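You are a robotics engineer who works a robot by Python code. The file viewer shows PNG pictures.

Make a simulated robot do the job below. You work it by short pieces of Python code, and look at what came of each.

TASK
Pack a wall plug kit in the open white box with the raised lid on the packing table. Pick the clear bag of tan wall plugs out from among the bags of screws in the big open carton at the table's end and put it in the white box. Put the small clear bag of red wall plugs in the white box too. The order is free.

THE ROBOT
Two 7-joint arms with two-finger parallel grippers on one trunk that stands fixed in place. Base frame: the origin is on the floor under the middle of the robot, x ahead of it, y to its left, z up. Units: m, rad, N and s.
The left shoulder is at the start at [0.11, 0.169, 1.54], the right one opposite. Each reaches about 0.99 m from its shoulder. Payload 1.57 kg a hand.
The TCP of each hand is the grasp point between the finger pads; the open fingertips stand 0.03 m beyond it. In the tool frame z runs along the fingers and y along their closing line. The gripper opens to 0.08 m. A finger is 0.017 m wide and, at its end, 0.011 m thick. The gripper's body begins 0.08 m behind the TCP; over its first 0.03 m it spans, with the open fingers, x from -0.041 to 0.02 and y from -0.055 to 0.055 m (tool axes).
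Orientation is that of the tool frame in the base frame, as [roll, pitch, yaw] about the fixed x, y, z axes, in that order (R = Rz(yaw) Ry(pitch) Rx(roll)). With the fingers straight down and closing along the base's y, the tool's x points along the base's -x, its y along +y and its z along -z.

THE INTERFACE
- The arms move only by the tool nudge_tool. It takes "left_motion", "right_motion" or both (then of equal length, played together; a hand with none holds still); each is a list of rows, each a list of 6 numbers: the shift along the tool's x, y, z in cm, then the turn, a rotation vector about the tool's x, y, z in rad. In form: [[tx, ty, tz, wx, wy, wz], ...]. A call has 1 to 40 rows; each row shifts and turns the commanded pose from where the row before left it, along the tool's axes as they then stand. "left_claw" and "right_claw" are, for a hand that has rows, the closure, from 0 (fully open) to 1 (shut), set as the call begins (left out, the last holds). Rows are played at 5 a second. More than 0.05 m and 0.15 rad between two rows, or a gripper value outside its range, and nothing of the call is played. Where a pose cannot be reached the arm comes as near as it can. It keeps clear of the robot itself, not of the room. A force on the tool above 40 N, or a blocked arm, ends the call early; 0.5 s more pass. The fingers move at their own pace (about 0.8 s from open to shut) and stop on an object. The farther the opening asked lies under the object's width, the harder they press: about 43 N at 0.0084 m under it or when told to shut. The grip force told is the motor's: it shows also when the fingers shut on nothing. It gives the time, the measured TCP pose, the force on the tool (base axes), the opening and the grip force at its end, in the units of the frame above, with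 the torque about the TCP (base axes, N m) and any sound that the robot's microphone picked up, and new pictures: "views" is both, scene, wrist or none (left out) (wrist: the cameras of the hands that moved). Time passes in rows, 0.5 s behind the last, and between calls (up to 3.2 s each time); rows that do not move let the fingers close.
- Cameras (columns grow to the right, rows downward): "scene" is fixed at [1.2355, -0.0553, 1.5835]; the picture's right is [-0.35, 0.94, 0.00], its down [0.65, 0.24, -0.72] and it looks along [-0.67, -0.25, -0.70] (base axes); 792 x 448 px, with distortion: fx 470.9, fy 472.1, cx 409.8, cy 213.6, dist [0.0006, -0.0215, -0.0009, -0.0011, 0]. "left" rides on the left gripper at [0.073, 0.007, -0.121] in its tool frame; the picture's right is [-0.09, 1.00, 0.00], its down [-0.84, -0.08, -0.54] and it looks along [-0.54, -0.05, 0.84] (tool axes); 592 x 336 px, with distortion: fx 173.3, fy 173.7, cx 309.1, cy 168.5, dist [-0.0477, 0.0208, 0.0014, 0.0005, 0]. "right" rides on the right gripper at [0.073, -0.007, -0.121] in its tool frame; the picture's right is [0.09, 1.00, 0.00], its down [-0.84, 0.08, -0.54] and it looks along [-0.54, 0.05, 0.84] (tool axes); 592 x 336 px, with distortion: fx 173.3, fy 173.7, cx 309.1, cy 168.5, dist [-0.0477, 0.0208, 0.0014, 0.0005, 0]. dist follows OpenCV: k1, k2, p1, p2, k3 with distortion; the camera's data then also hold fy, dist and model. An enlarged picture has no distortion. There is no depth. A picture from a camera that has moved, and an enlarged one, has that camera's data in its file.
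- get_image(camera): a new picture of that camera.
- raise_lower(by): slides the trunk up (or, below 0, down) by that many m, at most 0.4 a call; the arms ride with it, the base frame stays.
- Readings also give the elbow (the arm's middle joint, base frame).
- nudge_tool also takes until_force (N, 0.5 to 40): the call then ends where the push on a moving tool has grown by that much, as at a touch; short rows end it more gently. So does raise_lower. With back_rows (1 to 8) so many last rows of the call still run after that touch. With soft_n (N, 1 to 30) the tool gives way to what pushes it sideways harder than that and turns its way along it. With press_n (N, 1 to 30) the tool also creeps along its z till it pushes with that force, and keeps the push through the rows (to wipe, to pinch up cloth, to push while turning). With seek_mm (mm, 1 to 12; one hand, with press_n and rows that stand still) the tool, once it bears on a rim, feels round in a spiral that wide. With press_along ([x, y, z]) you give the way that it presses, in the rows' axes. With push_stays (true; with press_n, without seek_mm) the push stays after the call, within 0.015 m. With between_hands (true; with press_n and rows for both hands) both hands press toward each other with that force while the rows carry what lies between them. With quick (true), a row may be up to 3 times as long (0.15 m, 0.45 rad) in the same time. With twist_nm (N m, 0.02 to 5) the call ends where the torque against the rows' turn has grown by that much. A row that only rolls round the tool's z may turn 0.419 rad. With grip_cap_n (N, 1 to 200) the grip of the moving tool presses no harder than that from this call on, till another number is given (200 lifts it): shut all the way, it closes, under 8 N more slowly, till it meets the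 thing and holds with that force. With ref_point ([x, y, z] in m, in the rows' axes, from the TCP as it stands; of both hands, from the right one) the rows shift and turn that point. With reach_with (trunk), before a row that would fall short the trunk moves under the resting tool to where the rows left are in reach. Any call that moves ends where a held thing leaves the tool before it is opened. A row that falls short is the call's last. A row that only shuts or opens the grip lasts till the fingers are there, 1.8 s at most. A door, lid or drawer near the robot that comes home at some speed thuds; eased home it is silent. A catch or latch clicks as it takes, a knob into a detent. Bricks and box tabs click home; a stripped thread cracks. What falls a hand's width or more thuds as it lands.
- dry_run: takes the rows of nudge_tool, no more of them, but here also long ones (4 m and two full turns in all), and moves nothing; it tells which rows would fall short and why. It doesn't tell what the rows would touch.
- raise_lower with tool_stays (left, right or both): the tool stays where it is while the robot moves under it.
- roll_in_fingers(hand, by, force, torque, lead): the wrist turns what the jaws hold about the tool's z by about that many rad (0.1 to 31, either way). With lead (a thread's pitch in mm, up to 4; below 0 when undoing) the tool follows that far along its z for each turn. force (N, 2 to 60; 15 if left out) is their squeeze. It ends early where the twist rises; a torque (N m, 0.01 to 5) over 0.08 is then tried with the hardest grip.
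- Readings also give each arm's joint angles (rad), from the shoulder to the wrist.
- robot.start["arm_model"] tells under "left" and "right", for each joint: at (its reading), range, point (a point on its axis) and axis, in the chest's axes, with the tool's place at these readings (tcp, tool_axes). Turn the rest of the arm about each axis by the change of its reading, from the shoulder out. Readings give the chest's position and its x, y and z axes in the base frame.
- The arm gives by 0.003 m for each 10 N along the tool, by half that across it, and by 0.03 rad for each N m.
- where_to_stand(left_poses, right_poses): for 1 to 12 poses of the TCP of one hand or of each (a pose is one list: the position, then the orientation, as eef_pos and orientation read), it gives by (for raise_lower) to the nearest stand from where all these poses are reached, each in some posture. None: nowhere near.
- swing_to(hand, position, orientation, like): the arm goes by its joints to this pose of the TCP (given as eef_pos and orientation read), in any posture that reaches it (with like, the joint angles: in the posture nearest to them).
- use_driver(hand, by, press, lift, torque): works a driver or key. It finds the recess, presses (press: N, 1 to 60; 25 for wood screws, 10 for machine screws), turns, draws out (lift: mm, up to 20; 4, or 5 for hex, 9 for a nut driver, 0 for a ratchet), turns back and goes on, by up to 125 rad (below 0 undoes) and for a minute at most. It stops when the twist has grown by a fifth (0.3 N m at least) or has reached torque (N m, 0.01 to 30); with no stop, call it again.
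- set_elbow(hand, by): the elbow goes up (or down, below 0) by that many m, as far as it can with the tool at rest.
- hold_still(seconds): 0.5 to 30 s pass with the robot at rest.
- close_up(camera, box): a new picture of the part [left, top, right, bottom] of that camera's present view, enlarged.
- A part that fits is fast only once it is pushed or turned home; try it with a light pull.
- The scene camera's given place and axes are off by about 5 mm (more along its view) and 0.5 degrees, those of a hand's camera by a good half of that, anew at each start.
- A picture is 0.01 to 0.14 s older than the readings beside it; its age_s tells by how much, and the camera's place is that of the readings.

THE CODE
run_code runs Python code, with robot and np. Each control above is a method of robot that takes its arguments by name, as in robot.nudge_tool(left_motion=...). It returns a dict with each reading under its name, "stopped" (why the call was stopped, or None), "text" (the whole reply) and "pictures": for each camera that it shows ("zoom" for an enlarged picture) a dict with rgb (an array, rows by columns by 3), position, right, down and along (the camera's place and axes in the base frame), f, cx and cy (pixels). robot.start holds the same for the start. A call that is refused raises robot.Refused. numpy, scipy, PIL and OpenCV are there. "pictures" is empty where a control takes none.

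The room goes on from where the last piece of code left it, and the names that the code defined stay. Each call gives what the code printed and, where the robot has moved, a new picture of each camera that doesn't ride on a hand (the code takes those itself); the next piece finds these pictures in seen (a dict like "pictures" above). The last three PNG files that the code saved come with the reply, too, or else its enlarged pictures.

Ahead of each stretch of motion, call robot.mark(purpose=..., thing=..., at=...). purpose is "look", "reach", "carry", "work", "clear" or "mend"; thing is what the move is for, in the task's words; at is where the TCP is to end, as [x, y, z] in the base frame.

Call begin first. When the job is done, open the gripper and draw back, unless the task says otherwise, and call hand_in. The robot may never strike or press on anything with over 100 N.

Request:
begin()

```text
The code runs in /workdir/runs/start0.
t: 0.0
left_eef_pos: [0.6283, -0.0831, 1.1852]
left_orientation: [-3.142, -0.003, 3.141]
left_wrist_force: [-0.4, 0.6, 0.8]
left_moment: [-0.03, 0.0, 0.02]
left_width: 0.0799
left_finger_force: 0.0
left_joint angles: [0.246, 0.578, -0.461, 0.044, 0.133, -0.614, 0.705]
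left_elbow: [0.4772, 0.0449, 1.4405]
right_eef_pos: [0.1293, -0.743, 1.0538]
right_orientation: [3.14, -0.003, 3.14]
right_wrist_force: [-0.1, 0.5, 0.1]
right_moment: [0.0, 0.01, 0.02]
right_width: 0.0799
right_finger_force: 0.1
right_joint angles: [0.894, 0.485, 0.433, 0.019, 0.089, -0.524, -1.758]
right_elbow: [0.1632, -0.5537, 1.3499]
trunk travel left (down, up): [-0.854, 0.036]
chest position: [0.0031, -0.0023, 1.4538]
chest axes: [[1.0, -0.0002, -0.0023], [0.0002, 1.0, 0.0019], [0.0023, -0.0019, 1.0]]
at 0 s; pictures: scene
```

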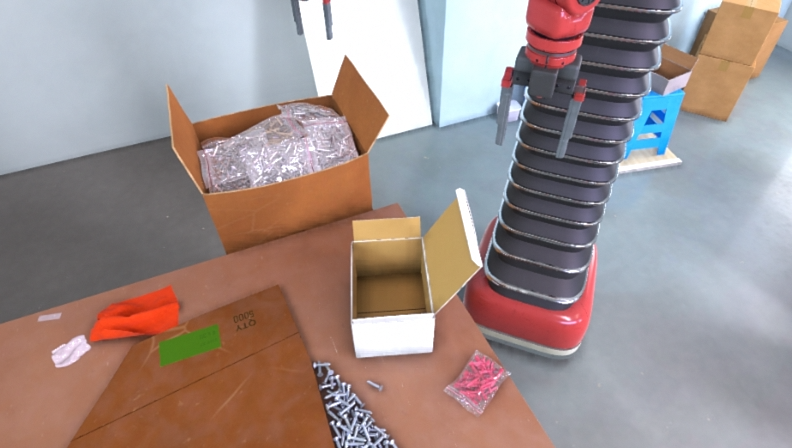

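```python
from PIL import Image
print(robot.start.keys())
print(robot.start['arm_model'])
def save(p,name,scale=1):
    im=Image.fromarray(p['rgb'])
    if scale!=1: im=im.resize((int(im.width*scale),int(im.height*scale)),Image.LANCZOS)
    im.save(name)
r=robot.close_up(camera='scene',box=[160,50,400,260]);z1=r['pictures']['zoom'];save(z1,'a.png');print(r['text'],z1['rgb'].shape)
r=robot.close_up(camera='scene',box=[330,170,540,430]);z2=r['pictures']['zoom'];save(z2,'b.png');print(r['text'])
r=robot.get_image(camera='right');pr=r['pictures']['right'];print(r['text'])
r=robot.get_image(camera='left');pl=r['pictures']['left'];print(r['text'])
Image.fromarray(np.vstack([pl['rgb'],pr['rgb']])).resize((1184,1344),Image.LANCZOS).save('c.png')
```

```text
dict_keys(['stopped', 'text', 't', 'left_eef_pos', 'left_orientation', 'left_wrist_force', 'left_moment', 'left_width', 'left_finger_force', 'left_joint angles', 'left_elbow', 'right_eef_pos', 'right_orientation', 'right_wrist_force', 'right_moment', 'right_width', 'right_finger_force', 'right_joint angles', 'right_elbow', 'trunk travel left (down, up)', 'chest position', 'chest axes', 'pictures', 'arm_model'])
{'left': {'at': [0.24539, 0.57735, -0.46077, 0.04398, 0.13334, -0.61348, 0.70599], 'range': [[-2.46091, 2.46091], [-0.41888, 0.64577], [-0.62832, 0.62832], [-0.29671, 0.64577], [-2.86234, 2.86234], [-0.68068, 0.68068], [-3.00197, 3.00197]], 'point': [[0.1064, 0.1723, 0.0855], [0.1884, 0.1924, -0.0709], [0.299, 0.1938, -0.0531], [0.4739, 0.0492, -0.0151], [0.5161, 0.0132, 0.0005], [0.6228, -0.0777, -0.0508], [0.623, -0.0779, -0.1108]], 'axis': [[-0.0023, 0.0019, 1.0], [0.7286, -2.9102, 0.0071], [-0.3166, -0.0744, 1.9734], [-2.4616, -3.111, -0.5122], [-0.7326, 0.6243, -0.271], [-1.9457, -2.2834, -0.0004], [-0.0037, 0.003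, 1.0]], 'slides': [False, False, False, False, False, False, False], 'tcp': [0.6236, -0.0783, -0.2658], 'tool_axes': [[-1.0, -0.0003, -0.0037], [-0.0003, 1.0, -0.003], [0.0037, -0.003, -1.0]]}, 'right': {'at': [0.89343, 0.48555, 0.43337, 0.01937, 0.08849, -0.5243, -1.75772], 'range': [[-2.46091, 2.46091], [-0.41888, 0.64577], [-0.62832, 0.62832], [-0.29671, 0.64577], [-2.86234, 2.86234], [-0.68068, 0.68068], [-3.00197, 3.00197]], 'point': [[0.1064, -0.1665, 0.0861], [0.1534, -0.2248, -0.0821], [0.203, -0.325, -0.0943], [0.1596, -0.5509, -0.1044], [0.1489, -0.6075, -0.1041], [0.1246, -0.7387, -0.1823], [0.1248, -0.7389, -0.2423]], 'axis': [[0.0023, -0.0019, -1.0], [-2.3377, -1.8802, -0.0019], [-0.1384, 0.1741, -1.9876], [-3.9168, 0.738, 0.3373], [-0.1848, -0.9828, 0.0044], [-2.9483, 0.5544, -0.0122], [0.0036, -0.0028, -1.0]], 'slides': [False, False, False, False, False, False, False], 'tcp': [0.1254, -0.7393, -0.3973], 'tool_axes': [[-1.0, -0.001, -0.0036], [-0.001, 1.0, -0.0028], [0.0036, -0.0028, -1.0]]}}
2.13 times; it has an f, cx and cy of its own (447, 792, 3)
1.72 times; it has an f, cx and cy of its own
taken
taken
at 0 s; pictures: a.png, b.png, c.png
```

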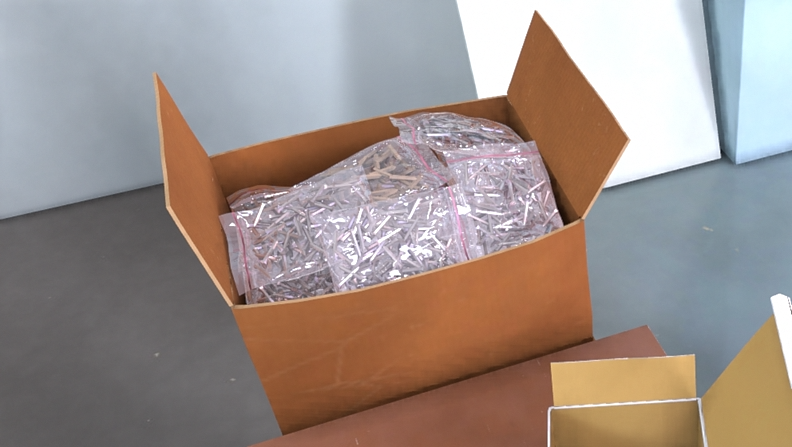

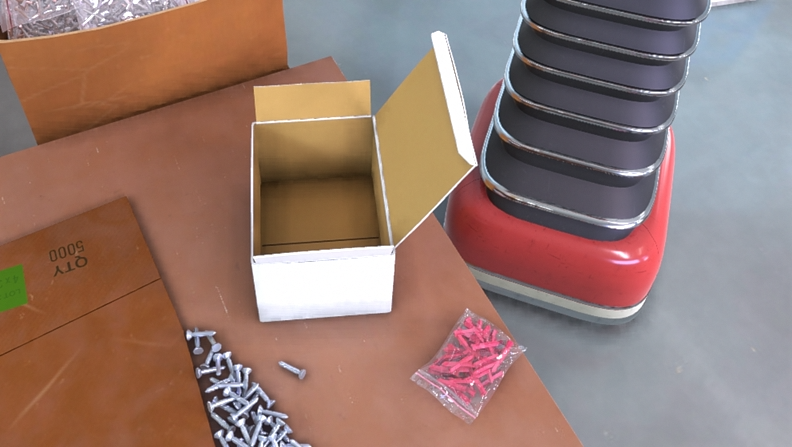

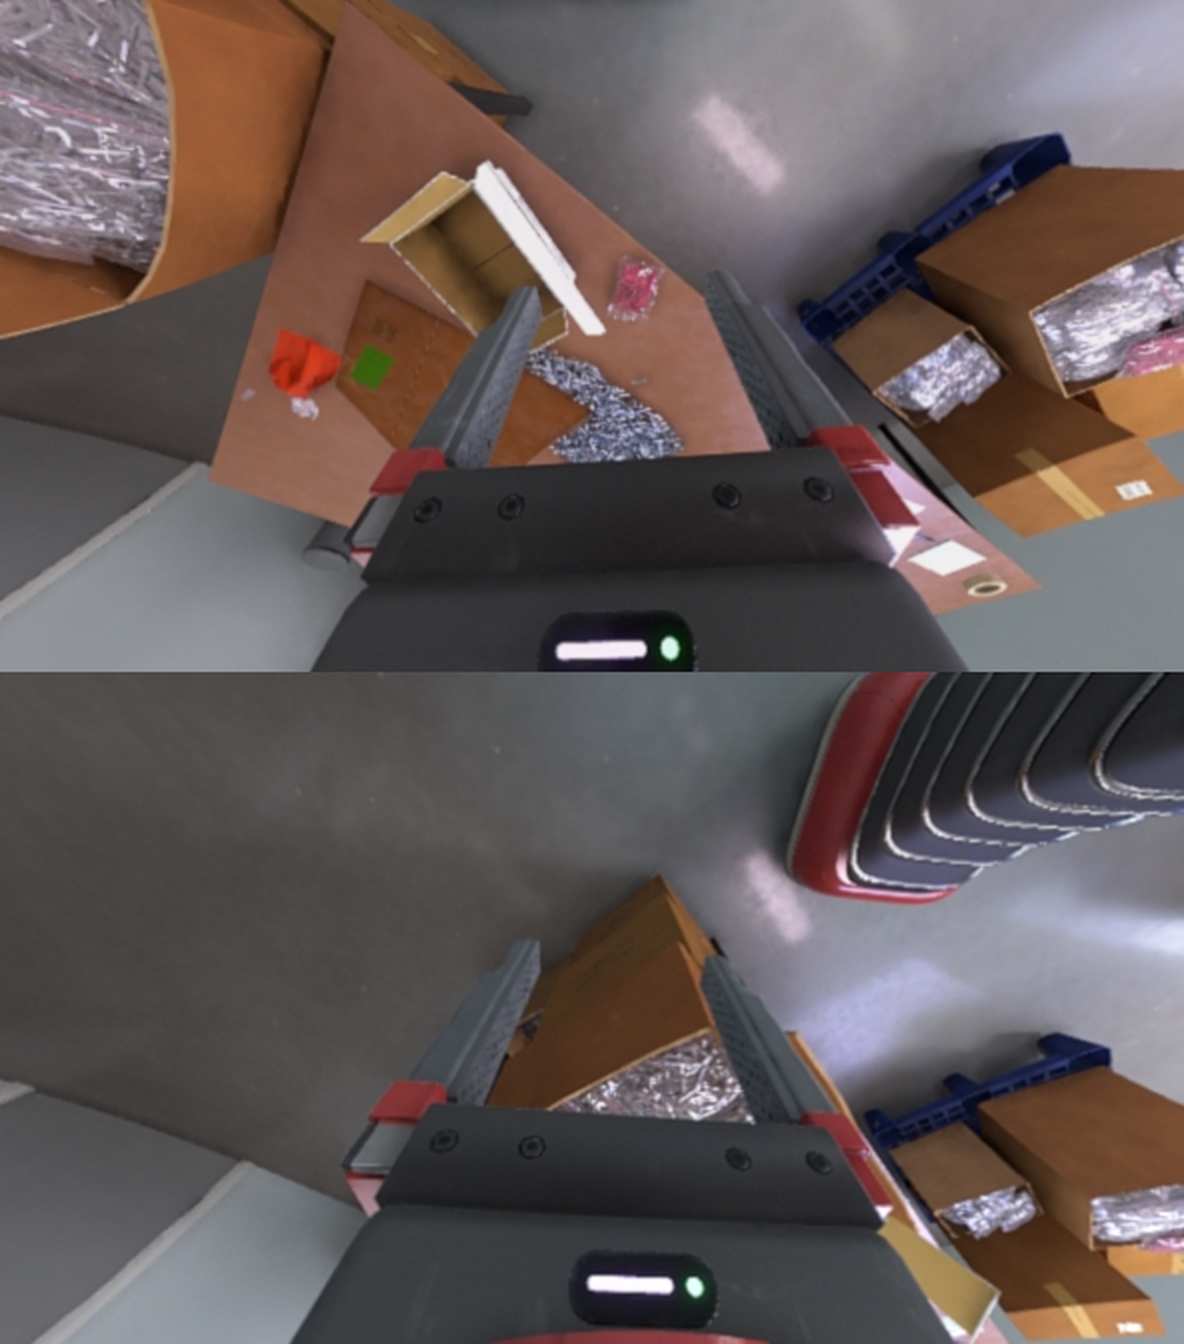

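```python
import cv2
from scipy.spatial.transform import Rotation as Rot
ps=robot.get_image(camera='scene')['pictures']['scene']
print({k:v for k,v in ps.items() if k!='rgb'})
print({k:v for k,v in pl.items() if k!='rgb'})
print({k:v for k,v in z1.items() if k!='rgb'})
def KD(p):
    K=np.array([[p['f'],0,p['cx']],[0,p.get('fy',p['f']),p['cy']],[0,0,1.]])
    d=np.array(p.get('dist',[0,0,0,0,0]) or [0]*5,float)
    return K,d
def ray(p,u,v):
    K,d=KD(p)
    x,y=cv2.undistortPointsIter(np.array([[[u,v]]],float),K,d,None,None,(3,100,1e-9))[0,0]
    D=np.array(p['right'])*x+np.array(p['down'])*y+np.array(p['along'])
    return np.array(p['position']),D/np.linalg.norm(D)
def onz(p,u,v,z):
    o,D=ray(p,u,v);return o+D*(z-o[2])/D[2]
def proj(p,X):
    K,d=KD(p);X=np.atleast_2d(X)-np.array(p['position'])
    C=X@np.array([p['right'],p['down'],p['along']]).T
    return cv2.projectPoints(C,np.zeros(3),np.zeros(3),K,d)[0][:,0]
def tri(*obs):
    A=np.zeros((3,3));b=np.zeros(3);rs=[]
    for p,u,v in obs:
        o,D=ray(p,u,v);M=np.eye(3)-np.outer(D,D);A+=M;b+=M@o;rs.append((o,M))
    X=np.linalg.solve(A,b)
    return X.round(4),[round(float(np.linalg.norm(M@(X-o))),4) for o,M in rs]
z3=robot.close_up(camera='scene',box=[190,90,370,200])['pictures']['zoom'];save(z3,'a.png',1.6)
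z4=robot.close_up(camera='scene',box=[220,95,330,165])['pictures']['zoom'];save(z4,'b.png',1.6)
zl=robot.close_up(camera='left',box=[160,60,360,190])['pictures']['zoom'];save(zl,'c.png',2)
```

```text
{'position': array([ 1.2355, -0.0553,  1.5835]), 'right': array([-0.3469,  0.9379,  0.    ]), 'down': array([ 0.6521,  0.2411, -0.7188]), 'along': array([-0.6742, -0.2493, -0.6952]), 'f': 470.9, 'cx': 409.8, 'cy': 213.6, 'fy': 472.1, 'dist': array([ 0.0006, -0.0215, -0.0009, -0.0011,  0.    ]), 'model': 'radial', 'age_s': 0.127}
{'position': array([ 0.5563, -0.0758,  1.3073]), 'right': array([0.0922, 0.9958, 0.002 ]), 'down': array([ 0.8375, -0.0787,  0.5406]), 'along': array([ 0.5385, -0.0482, -0.8412]), 'f': 173.3, 'cx': 309.1, 'cy': 168.5, 'fy': 173.7, 'dist': array([-0.0477,  0.0208,  0.0014,  0.0005,  0.    ]), 'model': 'radial', 'age_s': 0.1}
{'position': array([ 1.2355, -0.0553,  1.5835]), 'right': array([-0.3469,  0.9379,  0.    ]), 'down': array([ 0.6521,  0.2411, -0.7188]), 'along': array([-0.6742, -0.2493, -0.6952]), 'f': 1004.1, 'cx': 672.9, 'cy': 347.9, 'age_s': 0.127}
at 0 s; pictures: a.png, b.png, c.png
```

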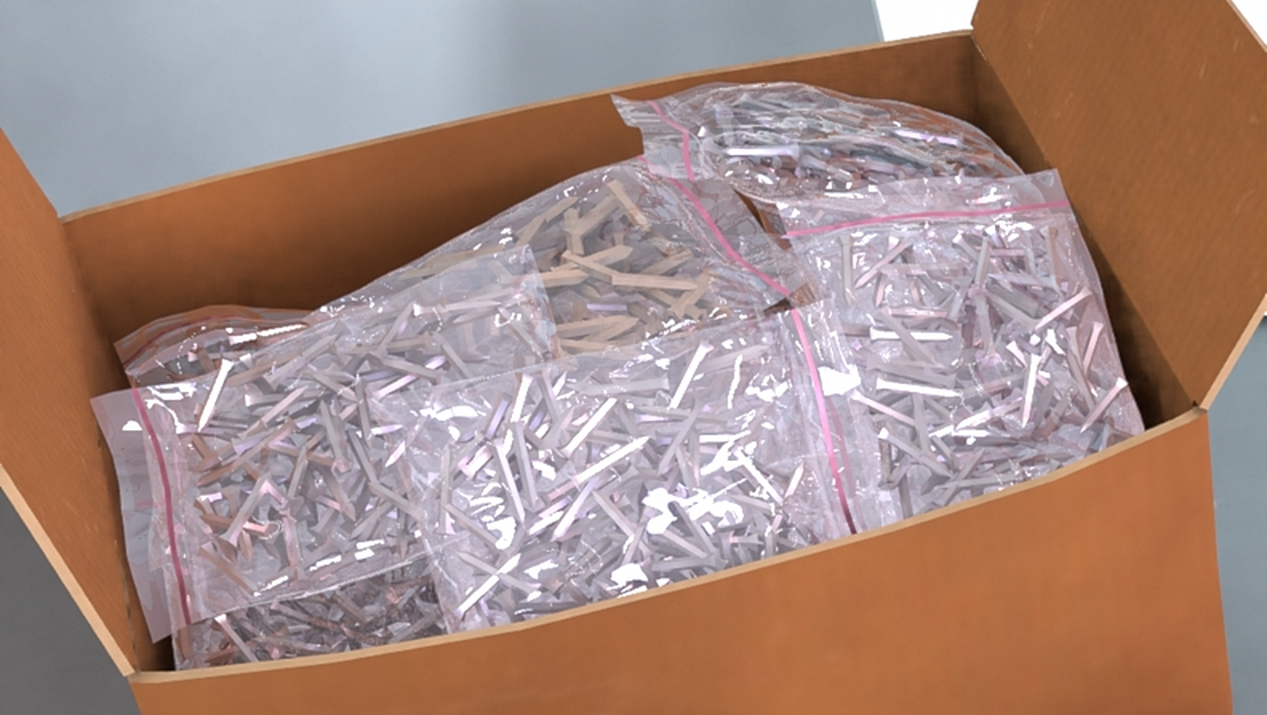

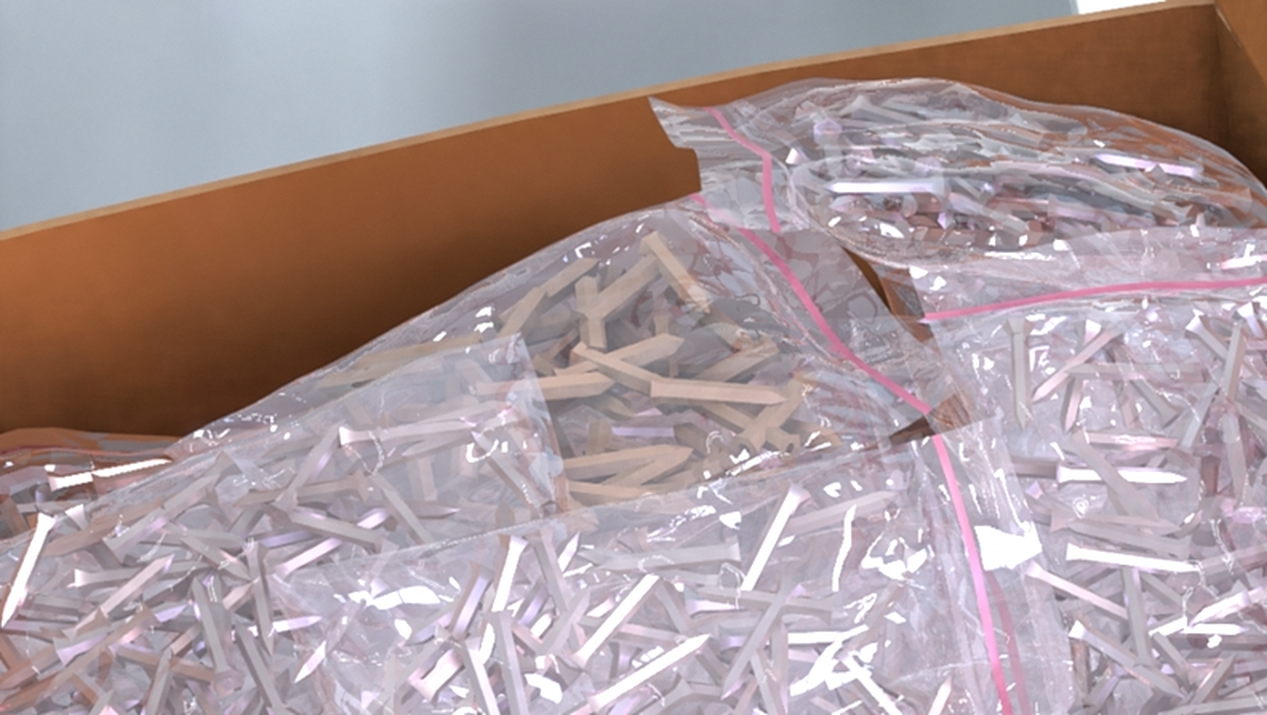

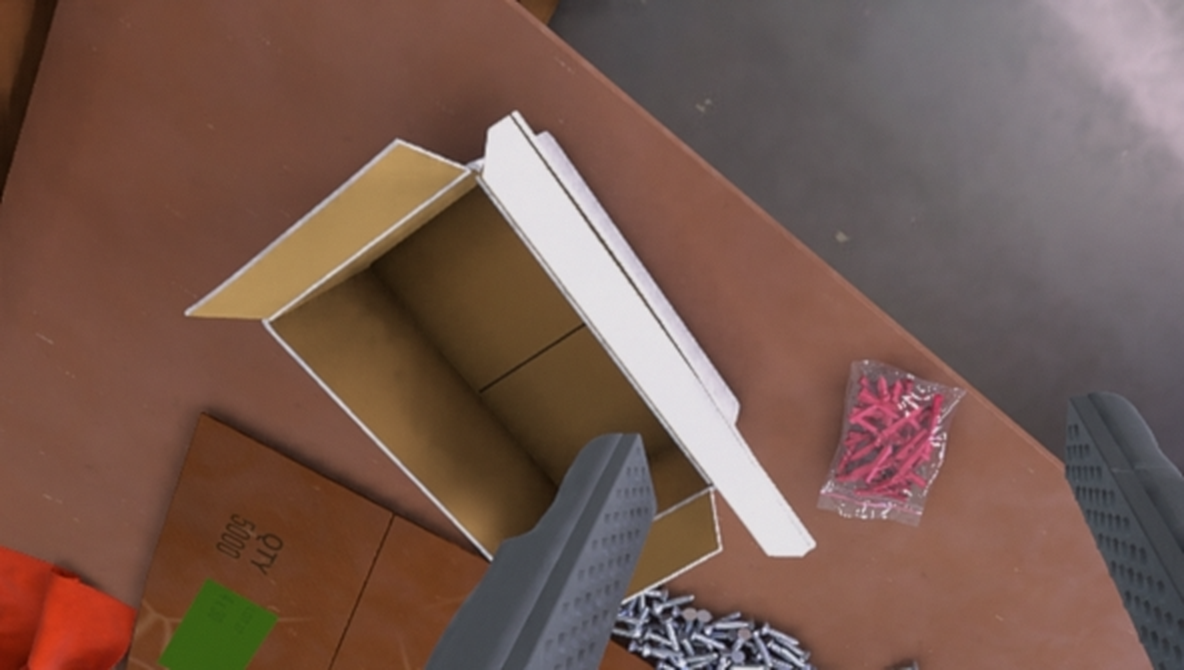

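```python
P={'card corner':((126,197),(203,413)),'card line':((161,279),(392,516)),'rim FL':((252,123),(267,321)),'rim FR':((374,116),(474,172)),
'flap L':((254,86),(187,314)),'flap R':((370,81),(398,140)),'rim NR':((394,247),(712,488)),'nflap R':((393,252),(720,549)),
'red1':((467,308),(853,361)),'red2':((527,348),(966,389)),'red3':((470,424),(917,526)),'red4':((410,378),(817,507)),
'lid far':((443,32),(516,112)),'lid near':((477,165),(815,545))}
for k,(a,b) in P.items(): print(k,tri((z2,*a),(zl,b[0]/2,b[1]/2)))
print('table corner',tri((z2,332,57),(pl,347/2,2/2)))
print('carton near L',tri((z1,234,308),(pl,130/2,302/2)))
z5=robot.close_up(camera='scene',box=[430,340,530,425])['pictures']['zoom'];save(z5,'a.png',1.5)
z6=robot.close_up(camera='scene',box=[335,205,465,365])['pictures']['zoom'];save(z6,'b.png',1.5)
zl2=robot.close_up(camera='left',box=[290,115,350,170])['pictures']['zoom'];save(zl2,'c.png',2)
```

```text
card corner (array([ 0.7483, -0.5354,  0.7606]), [0.0052, 0.0052])
card line (array([ 0.8368, -0.4348,  0.7631]), [0.0037, 0.0037])
rim FL (array([ 0.665 , -0.3891,  0.8683]), [0.0056, 0.0056])
rim FR (array([ 0.6059, -0.2568,  0.8729]), [0.0038, 0.0038])
flap L (array([ 0.6472, -0.3915,  0.9136]), [0.0048, 0.0048])
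flap R (array([ 0.5867, -0.2694,  0.9094]), [0.0038, 0.0038])
rim NR (array([ 0.7764, -0.1752,  0.8786]), [0.0041, 0.0041])
nflap R (array([ 0.7999, -0.1705,  0.9059]), [0.0032, 0.0032])
red1 (array([ 0.7508, -0.0932,  0.7667]), [0.0043, 0.0043])
red2 (array([ 0.7758, -0.021 ,  0.7691]), [0.0041, 0.0041])
red3 (array([ 0.8765, -0.0581,  0.7696]), [0.0042, 0.0042])
red4 (array([ 0.8531, -0.1281,  0.7718]), [0.0045, 0.0045])
lid far (array([ 0.5753, -0.1882,  1.0005]), [0.006, 0.006])
lid near (array([ 0.7439, -0.1098,  1.0011]), [0.0038, 0.0038])
Traceback (most recent call last):
  File "code3", line 7, in <module>
    print('table corner',tri((z2,332,57),(pl,347/2,2/2)))
                         ~~~^^^^^^^^^^^^^^^^^^^^^^^^^^^^
  File "code2", line 26, in tri
    o,D=ray(p,u,v);M=np.eye(3)-np.outer(D,D);A+=M;b+=M@o;rs.append((o,M))
        ~~~^^^^^^^
  File "code2", line 13, in ray
    K,d=KD(p)
        ~~^^^
  File "code2", line 10, in KD
    d=np.array(p.get('dist',[0,0,0,0,0]) or [0]*5,float)
               ^^^^^^^^^^^^^^^^^^^^^^^^^^^^^^^^^^
ValueError: The truth value of an array with more than one element is ambiguous. Use a.any() or a.all()
at 0 s; pictures: none, as the robot has not moved
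```

```python
zr=robot.close_up(camera='right',box=[220,90,460,240])['pictures']['zoom'];save(zr,'a.png',2)
zl3=robot.close_up(camera='left',box=[0,0,280,180])['pictures']['zoom'];save(zl3,'b.png',2)
```

```text
at 0 s; pictures: a.png, b.png
```

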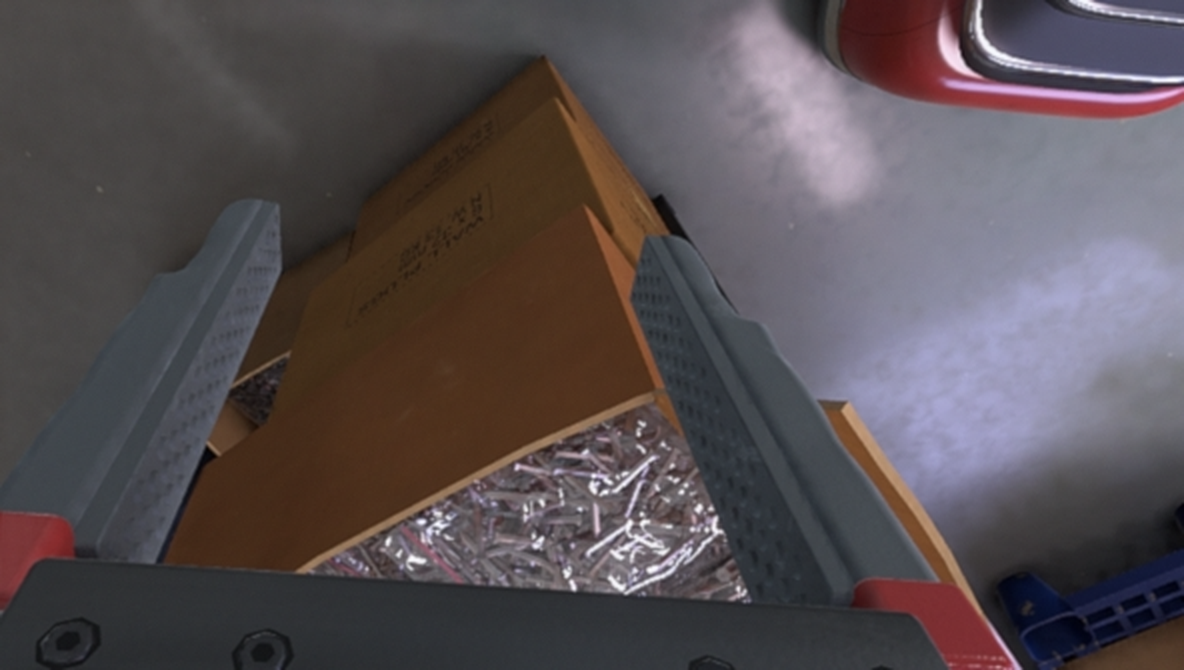

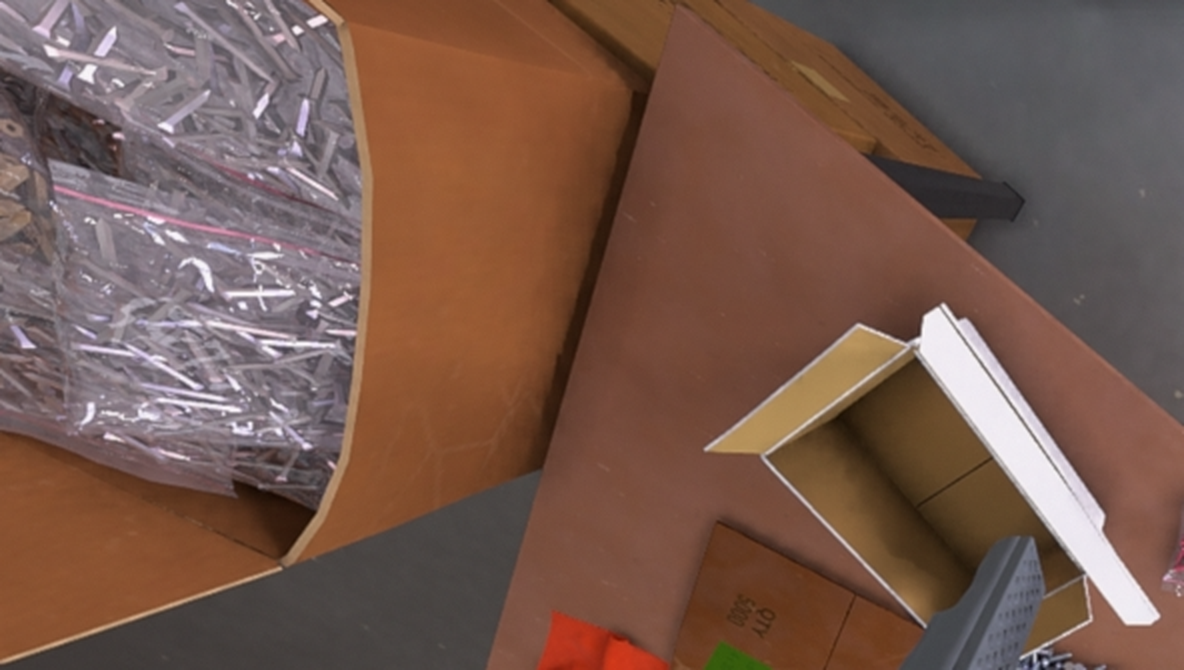

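```python
def KD(p):
    K=np.array([[p['f'],0,p['cx']],[0,p.get('fy',p['f']),p['cy']],[0,0,1.]])
    d=np.array(p['dist'],float) if p.get('dist') is not None else np.zeros(5)
    return K,d
print('table corner',tri((z2,332,57),(zl3,676/2,4/2)))
print('carton near L',tri((z1,234,308),(zl3,287/2,566/2)))
print('carton near R',tri((z1,583,219),(zl3,345/2,22/2)))
print('carton far R',tri((z1,507,95),(zr,657/2,394/2)))
print('carton flap far R top',tri((z1,536,11),(zr,846/2,402/2)))
print('center bag zip end',tri((z3,795/1.6,311/1.6),(zl3,54/2,187/2)))
print('left bag corner',tri((z3,155/1.6,640/1.6),(zl3,236/2,497/2)))
z5=robot.close_up(camera='scene',box=[430,340,530,425])['pictures']['zoom'];save(z5,'a.png',1.5)
z6=robot.close_up(camera='scene',box=[335,205,465,365])['pictures']['zoom'];save(z6,'b.png',1.5)
zl2=robot.close_up(camera='left',box=[290,115,350,170])['pictures']['zoom'];save(zl2,'c.png',2)
```

```text
table corner (array([ 0.4067, -0.3913,  0.7525]), [0.0036, 0.0036])
carton near L (array([ 0.6956, -0.7128,  0.9222]), [0.0045, 0.0045])
carton near R (array([ 0.4429, -0.4499,  0.9218]), [0.0047, 0.0047])
carton far R (array([ 0.2316, -0.6511,  0.9232]), [0.0015, 0.0015])
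carton flap far R top (array([ 0.1683, -0.6334,  1.0105]), [0.0, 0.0])
center bag zip end (array([ 0.4944, -0.5792,  0.9667]), [0.0038, 0.0038])
left bag corner (array([ 0.653 , -0.7488,  0.8936]), [0.0048, 0.0048])
at 0 s; pictures: a.png, b.png, c.png
```

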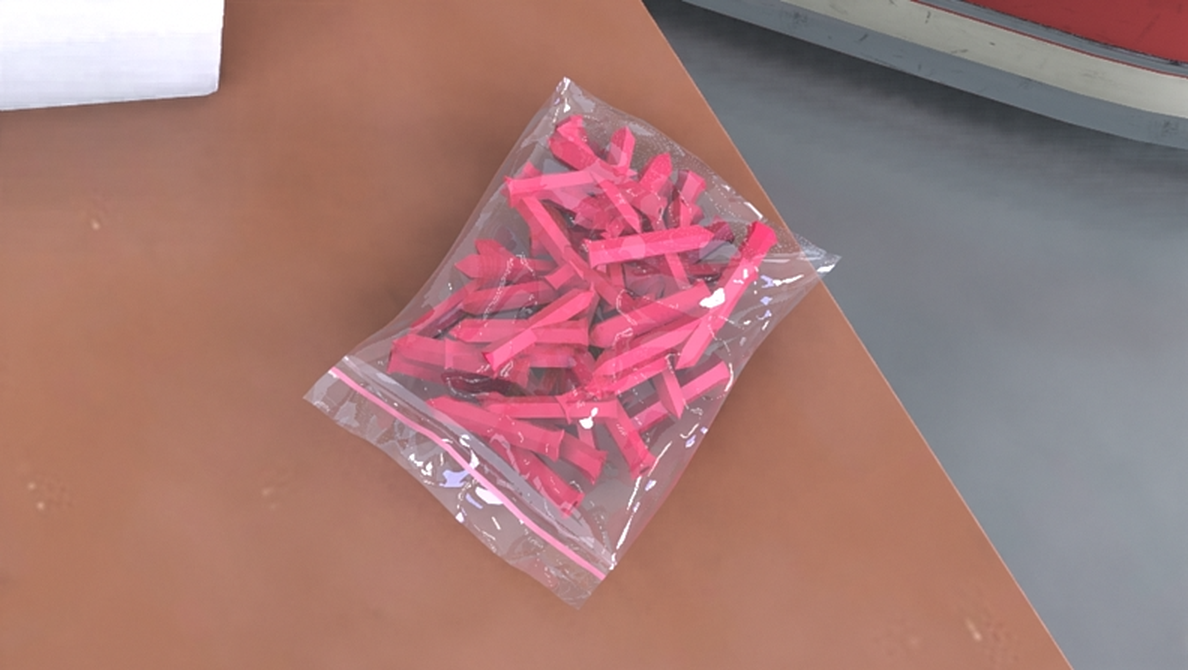

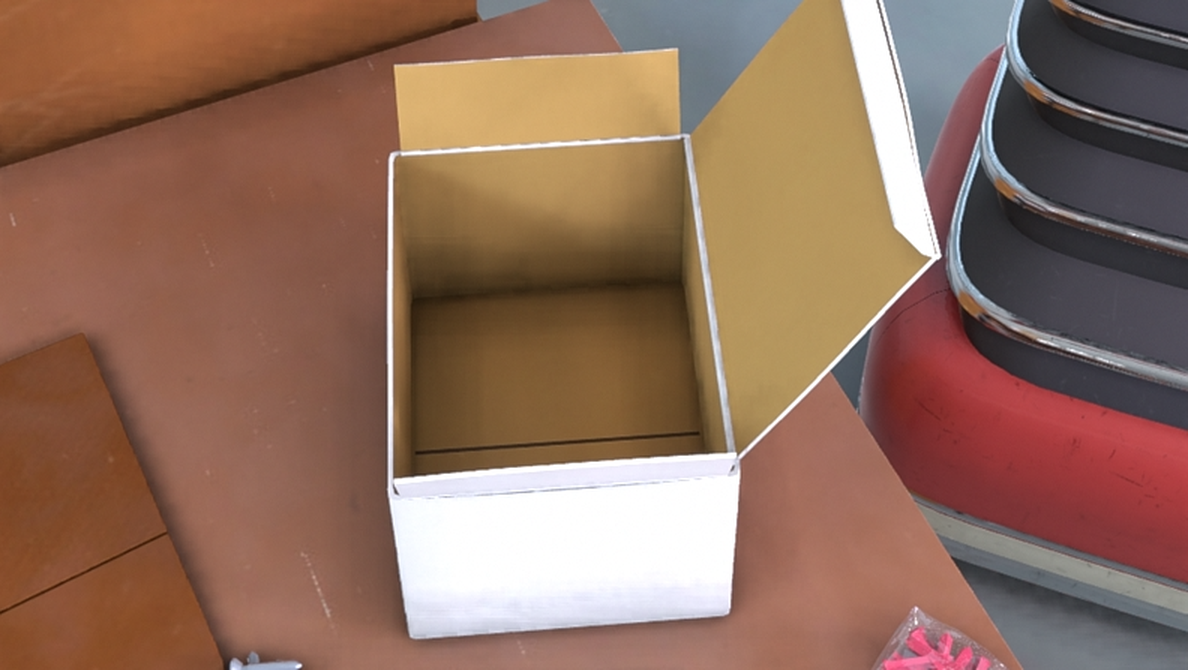

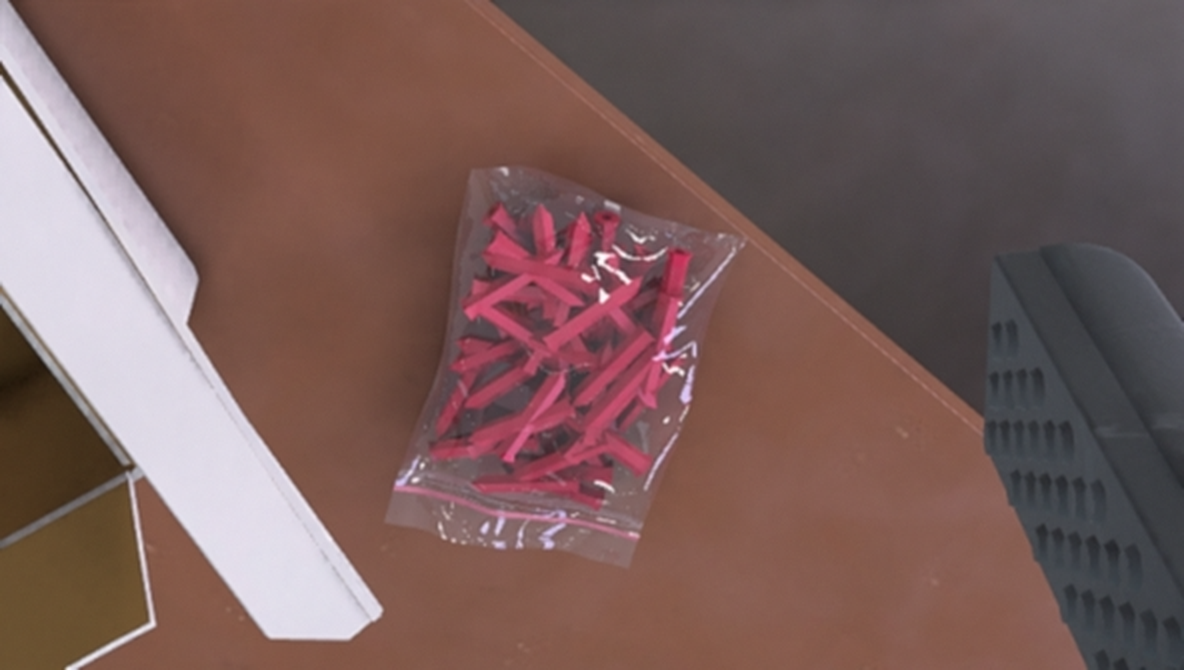

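```python
for z in (0.92,0.94,0.96):
    print(z,[onz(z4,u/1.6,v/1.6,z).round(3)[:2].tolist() for u,v in [(693,196),(928,410),(640,370),(180,440),(650,240),(620,480)]])
def Rd(deg): return Rot.from_euler('xyz',[np.pi,0,np.radians(deg)])
last=dict(robot.start)
def pose(h): return np.array(last[h+'_eef_pos'],float),Rot.from_euler('xyz',last[h+'_orientation'])
from scipy.interpolate import PchipInterpolator
from scipy.spatial.transform import Slerp
def plan(h,wps,v=0.035,w=0.12,start=None,ease=True,nmin=2):
    p0,R0=start if start else pose(h)
    Ps=np.array([p0]+[np.array(a,float) for a,b in wps]);Rs=[R0]
    for a,b in wps: Rs.append(b if b is not None else Rs[-1])
    seg=[max(np.linalg.norm(Ps[i+1]-Ps[i])/v,(Rs[i].inv()*Rs[i+1]).magnitude()/w,1e-3) for i in range(len(wps))]
    s=np.r_[0,np.cumsum(seg)]
    f=PchipInterpolator(s,Ps,axis=0);sl=Slerp(s,Rot.concatenate(Rs))
    n=max(nmin,int(np.ceil(s[-1]))+(2 if ease else 0))
    while True:
        wt=np.ones(n)
        if ease and n>=4: wt[0]=wt[-1]=0.35;wt[1]=wt[-2]=0.75
        ts=np.clip(np.cumsum(wt)/wt.sum()*s[-1],0,s[-1])
        rows=[];pp,RR=p0,R0;pts=[]
        for t in ts:
            q=f(t);Q=sl(t)
            rows.append(list(RR.inv().apply(q-pp)*100)+list((RR.inv()*Q).as_rotvec()));pp,RR=q,Q;pts.append(q)
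        A=np.array(rows)
        if np.linalg.norm(A[:,:3],axis=1).max()<4.9 and np.linalg.norm(A[:,3:],axis=1).max()<0.147: break
        n+=1
    plan.pts=np.array(pts)
    return A.tolist()
def upd(r):
    for k,v_ in r.items():
        if k!='pictures': last[k]=v_
    return r
def show(r,h):
    print('t',r['t'],'stopped',r['stopped'])
    for k in ('eef_pos','orientation','wrist_force','moment','width','finger_force','joint angles','elbow'): print(' ',k,r.get(h+'_'+k))
    for l in r['text'].splitlines():
        if not l.startswith(('left_','right_','chest axes','t:')): print('  |',l)
def go(h,wps,claw=None,v=0.035,w=0.12,ease=True,tail=0,**kw):
    rows=plan(h,wps,v,w,ease=ease)+[[0]*6]*tail
    a={h+'_motion':rows}
    if claw is not None:a[h+'_claw']=claw
    r=upd(robot.nudge_tool(**a,**kw));show(r,h);return r
for ang in (134,180,224):
    rows=plan('right',[([0.25,-0.73,1.11],Rd((180+ang)/2)),([0.41,-0.69,1.11],Rd(ang)),([0.42,-0.69,0.93],Rd(ang))])
    print(ang,robot.dry_run(right_motion=rows)['text'])
def P6(p,R): return list(p)+list(R.as_euler('xyz'))
print(robot.where_to_stand(right_poses=[P6([0.42,-0.69,0.93],Rd(134)),P6([0.72,-0.28,0.82],Rd(205)),P6([0.6,-0.5,1.15],Rd(180))])['text'])
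print(robot.where_to_stand(left_poses=[P6([0.81,-0.075,0.785],Rd(160)),P6([0.72,-0.28,0.84],Rd(205)),P6([0.8,-0.2,1.1],Rd(180))])['text'])
```

```text
0.92 [[0.362, -0.734], [0.424, -0.632], [0.433, -0.705], [0.496, -0.792], [0.383, -0.734], [0.474, -0.685]]
0.94 [[0.388, -0.714], [0.448, -0.614], [0.457, -0.686], [0.519, -0.77], [0.409, -0.713], [0.497, -0.666]]
0.96 [[0.414, -0.693], [0.473, -0.597], [0.482, -0.666], [0.541, -0.747], [0.434, -0.693], [0.52, -0.647]]
134 right hand would fall short: row 14, 15, 16 (row 14: the arm can't take that pose from this posture; short by 0.03 m and 0.0 rad; the last pose is in reach with the trunk moved by -0.1 m; with reach_with the robot looks for a place from which the rows are in reach)
180 right hand would fall short: row 14, 15, 16 (row 14: the arm can't take that pose from this posture; short by 0.023 m and 0.0 rad; the last pose is in reach with the trunk moved by -0.1 m; with reach_with the robot looks for a place from which the rows are in reach)
224 right hand would fall short: row 14, 15, 16 (row 14: the arm can't take that pose from this posture; short by 0.023 m and 0.0 rad; the last pose is in reach with the trunk moved by -0.1 m; with reach_with the robot looks for a place from which the rows are in reach)
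by: None
by: None
at 0 s; pictures: scene
```

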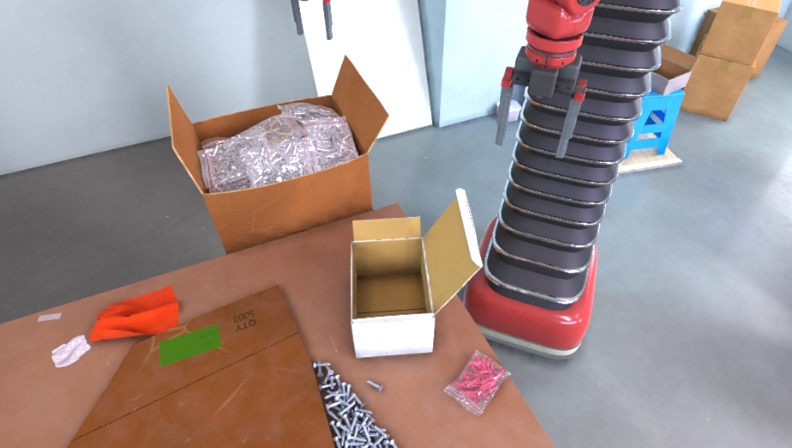

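```python
from scipy.optimize import least_squares
AM=robot.start['arm_model'];CH0=np.array(robot.start['chest position']);CA=np.array(robot.start['chest axes']).T
def fk(h,q,dz=0,allp=False):
    m=AM[h];R=np.eye(3);t=np.zeros(3);pts=[]
    for i in range(7):
        p=np.array(m['point'][i]);pts.append(R@p+t)
        Ri=cv2.Rodrigues(np.array(m['axis'][i])*(q[i]-m['at'][i]))[0]
        t=R@(p-Ri@p)+t;R=R@Ri
    c=CH0+[0,0,dz]
    P_=CA@(R@np.array(m['tcp'])+t)+c;RR=CA@R@np.array(m['tool_axes']).T
    if allp: return np.array([CA@p+c for p in pts]+[P_])
    return P_,RR
def ik(h,p,R,dz=0,q0=None):
    m=AM[h];rg=np.array(m['range']);q0=np.array(m['at'] if q0 is None else q0);Rm=R.as_matrix()
    q0=np.clip(q0,rg[:,0]+0.021,rg[:,1]-0.021)
    def f(q):
        P_,RR=fk(h,q,dz);return np.r_[P_-p,0.3*cv2.Rodrigues(Rm.T@RR)[0].ravel(),0.002*(q-q0)]
    s=least_squares(f,q0,bounds=(rg[:,0]+0.02,rg[:,1]-0.02),max_nfev=60)
    return s.x,np.linalg.norm(s.fun[:6])
def Rl(deg,lean,dirdeg):
    # fingers lean so that they point toward dirdeg
    d=np.radians(dirdeg);ax=np.array([np.sin(d),-np.cos(d),0])
    return Rot.from_rotvec(ax*np.radians(lean))*Rd(deg)
print(Rl(180,20,0).apply([0,0,1]),fk('right',AM['right']['at'])[0])
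T={'R tan':('right',[0.45,-0.69,0.94],134,-57),'R tan up':('right',[0.45,-0.69,1.15],134,-57),'R box':('right',[0.72,-0.28,0.83],205,0),'R box up':('right',[0.72,-0.28,1.1],205,0),
'R red':('right',[0.81,-0.075,0.785],160,-20),'L red':('left',[0.81,-0.075,0.785],160,-20),'L up':('left',[0.81,-0.1,1.08],160,-20),'L box':('left',[0.72,-0.28,0.85],180,-36)}
for k,(h,p,yaw,dd) in T.items():
    print(k)
    for dz in (0,-0.1,-0.2,-0.3,-0.4):
        print('  ',dz,[round(ik(h,np.array(p),Rl(yaw,l,dd),dz)[1],3) for l in (0,10,20,30,40)])
```

```text
[ 3.42020143e-01  1.22464680e-16 -9.39692621e-01] [ 0.12743835 -0.74087021  1.05480691]
R tan
   0 [np.float64(0.034), np.float64(0.007), np.float64(0.0), np.float64(0.0), np.float64(0.0)]
   -0.1 [np.float64(0.01), np.float64(0.0), np.float64(0.0), np.float64(0.0), np.float64(0.004)]
   -0.2 [np.float64(0.0), np.float64(0.0), np.float64(0.0), np.float64(0.003), np.float64(0.018)]
   -0.3 [np.float64(0.007), np.float64(0.0), np.float64(0.0), np.float64(0.013), np.float64(0.0)]
   -0.4 [np.float64(0.058), np.float64(0.03), np.float64(0.015), np.float64(0.0), np.float64(0.022)]
R tan up
   0 [np.float64(0.0), np.float64(0.0), np.float64(0.0), np.float64(0.007), np.float64(0.024)]
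   -0.1 [np.float64(0.009), np.float64(0.0), np.float64(0.0), np.float64(0.014), np.float64(0.001)]
   -0.2 [np.float64(0.066), np.float64(0.038), np.float64(0.022), np.float64(0.0), np.float64(0.019)]
   -0.3 [np.float64(0.146), np.float64(0.116), np.float64(0.093), np.float64(0.065), np.float64(0.035)]
   -0.4 [np.float64(0.222), np.float64(0.19), np.float64(0.157), np.float64(0.129), np.float64(0.097)]
R box
   0 [np.float64(0.076), np.float64(0.052), np.float64(0.032), np.float64(0.018), np.float64(0.011)]
   -0.1 [np.float64(0.036), np.float64(0.009), np.float64(0.0), np.float64(0.0), np.float64(0.0)]
   -0.2 [np.float64(0.01), np.float64(0.0), np.float64(0.0), np.float64(0.0), np.float64(0.0)]
   -0.3 [np.float64(0.0), np.float64(0.0), np.float64(0.0), np.float64(0.0), np.float64(0.002)]
   -0.4 [np.float64(0.004), np.float64(0.0), np.float64(0.0), np.float64(0.023), np.float64(0.051)]
R box up
   0 [np.float64(0.001), np.float64(0.0), np.float64(0.0), np.float64(0.0), np.float64(0.0)]
   -0.1 [np.float64(0.0), np.float64(0.0), np.float64(0.0), np.float64(0.022), np.float64(0.047)]
   -0.2 [np.float64(0.026), np.float64(0.008), np.float64(0.0), np.float64(0.012), np.float64(0.043)]
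   -0.3 [np.float64(0.107), np.float64(0.077), np.float64(0.063), np.float64(0.04), np.float64(0.015)]
   -0.4 [np.float64(0.185), np.float64(0.152), np.float64(0.119), np.float64(0.085), np.float64(0.076)]
R red
   0 [np.float64(0.162), np.float64(0.143), np.float64(0.128), np.float64(0.118), np.float64(0.114)]
   -0.1 [np.float64(0.119), np.float64(0.097), np.float64(0.078), np.float64(0.064), np.float64(0.056)]
   -0.2 [np.float64(0.089), np.float64(0.064), np.float64(0.043), np.float64(0.025), np.float64(0.012)]
   -0.3 [np.float64(0.072), np.float64(0.046), np.float64(0.022), np.float64(0.001), np.float64(0.0)]
   -0.4 [np.float64(0.069), np.float64(0.042), np.float64(0.017), np.float64(0.0), np.float64(0.0)]
L red
   0 [np.float64(0.194), np.float64(0.174), np.float64(0.157), np.float64(0.144), np.float64(0.136)]
   -0.1 [np.float64(0.151), np.float64(0.127), np.float64(0.105), np.float64(0.088), np.float64(0.076)]
   -0.2 [np.float64(0.119), np.float64(0.092), np.float64(0.068), np.float64(0.046), np.float64(0.029)]
   -0.3 [np.float64(0.101), np.float64(0.072), np.float64(0.045), np.float64(0.019), np.float64(0.0)]
   -0.4 [np.float64(0.096), np.float64(0.066), np.float64(0.037), np.float64(0.009), np.float64(0.0)]
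L up
   0 [np.float64(0.109), np.float64(0.08), np.float64(0.053), np.float64(0.028), np.float64(0.006)]
   -0.1 [np.float64(0.103), np.float64(0.073), np.float64(0.044), np.float64(0.017), np.float64(0.0)]
   -0.2 [np.float64(0.111), np.float64(0.08), np.float64(0.05), np.float64(0.021), np.float64(0.0)]
   -0.3 [np.float64(0.132), np.float64(0.1), np.float64(0.07), np.float64(0.04), np.float64(0.011)]
   -0.4 [np.float64(0.179), np.float64(0.143), np.float64(0.108), np.float64(0.075), np.float64(0.045)]
L box
   0 [np.float64(0.177), np.float64(0.155), np.float64(0.135), np.float64(0.12), np.float64(0.109)]
   -0.1 [np.float64(0.142), np.float64(0.116), np.float64(0.093), np.float64(0.073), np.float64(0.058)]
   -0.2 [np.float64(0.119), np.float64(0.091), np.float64(0.065), np.float64(0.041), np.float64(0.021)]
   -0.3 [np.float64(0.11), np.float64(0.08), np.float64(0.052), np.float64(0.025), np.float64(0.001)]
   -0.4 [np.float64(0.113), np.float64(0.083), np.float64(0.053), np.float64(0.025), np.float64(0.0)]
at 0 s; pictures: none, as the robot has not moved
```

```python
print('big carton left corner',tri((pl,1032/2,312/2),(pr,1092/2,(1198-672)/2)))
print('small carton',tri((pl,972/2,325/2),(pr,1028/2,(1184-672)/2)))
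def both(lw,rw,**kw):
    a=plan('left',lw,**kw);b=plan('right',rw,**kw);n=max(len(a),len(b))
    return plan('left',lw,nmin=n,**kw),plan('right',rw,nmin=n,**kw)
La,Rb=both([([0.52,0.33,1.2],Rd(180))],[([0.22,-0.735,1.10],Rd(174)),([0.44,-0.69,1.10],Rd(160))])
print(len(La),len(Rb),robot.dry_run(left_motion=La,right_motion=Rb)['text'])
```

```text
big carton left corner (array([1.0668, 0.9491, 0.5411]), [0.002, 0.002])
small carton (array([1.1607, 0.9205, 0.449 ]), [0.0013, 0.0013])
15 15 left hand would fall short: row 4, 5, 6, 7, 8, 9, 10, 11, 12, 13, 14, 15 (row 4: joint 3, 6 at its end (1 is at the shoulder); short by 0.028 m and 0.0 rad; no clear posture reaches the last pose from here; it does with the tool turned by [-0.367, 0.367, 0.0] rad about the base axes; with reach_with the robot looks for a place from which the rows are in reach)
at 0 s; pictures: scene
```

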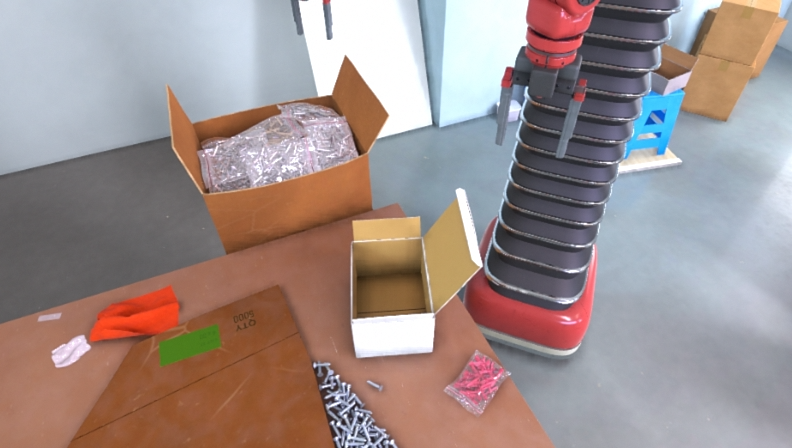

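```python
arc=[([0.11+0.58*np.cos(np.radians(a)),0.17+0.58*np.sin(np.radians(a)),1.185],Rd(180)) for a in (-15,-4,7,18)]
La,Rb=both(arc,[([0.22,-0.735,1.10],Rd(174)),([0.44,-0.69,1.10],Rd(160))])
d=robot.dry_run(left_motion=La,right_motion=Rb)['text'];print(len(La),len(Rb),d)
if 'would fall short' not in d:
    robot.mark(purpose='reach',thing='clear bag of tan wall plugs',at=[0.44,-0.69,1.10])
    r=upd(robot.nudge_tool(left_motion=La,right_motion=Rb,views='both'));show(r,'right');show(r,'left')
    h1=r['pictures']['right'];save(h1,'a.png',2)
    h1z=robot.close_up(camera='right',box=[190,50,430,225])['pictures']['zoom'];save(h1z,'b.png',2)
    h1y=robot.close_up(camera='right',box=[250,90,370,180])['pictures']['zoom'];save(h1y,'c.png',2)
```

```text
15 15 every row is in reach
t 4.3 stopped None
  eef_pos [0.4413, -0.6884, 1.1025]
  orientation [3.141, -0.002, 2.797]
  wrist_force [0.2, 1.2, 0.1]
  moment [0.02, -0.01, 0.0]
  width 0.0799
  finger_force 0.1
  joint angles [0.824, 0.529, 0.127, 0.01, 0.0, -0.541, -0.731]
  elbow [0.3458, -0.5173, 1.3883]
  | left joints allow a turn about the tool's z of: [2.793, -3.142]
  | right joints allow a turn about the tool's z of: [3.665, -2.269]
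  | trunk travel left (down, up): [-0.854, 0.036]
  | chest position: [0.0033, -0.0017, 1.458]
t 4.3 stopped None
  eef_pos [0.6602, 0.3511, 1.1844]
  orientation [3.14, -0.003, 3.141]
  wrist_force [-0.4, -0.4, -0.5]
  moment [-0.02, -0.03, -0.01]
  width 0.0799
  finger_force 0.0
  joint angles [0.991, 0.565, -0.445, 0.054, 0.101, -0.62, -0.077]
  elbow [0.4622, 0.3388, 1.4357]
  | left joints allow a turn about the tool's z of: [2.793, -3.142]
  | right joints allow a turn about the tool's z of: [3.665, -2.269]
  | trunk travel left (down, up): [-0.854, 0.036]
  | chest position: [0.0033, -0.0017, 1.458]
at 4 s; pictures: scene, a.png, b.png, c.png
```

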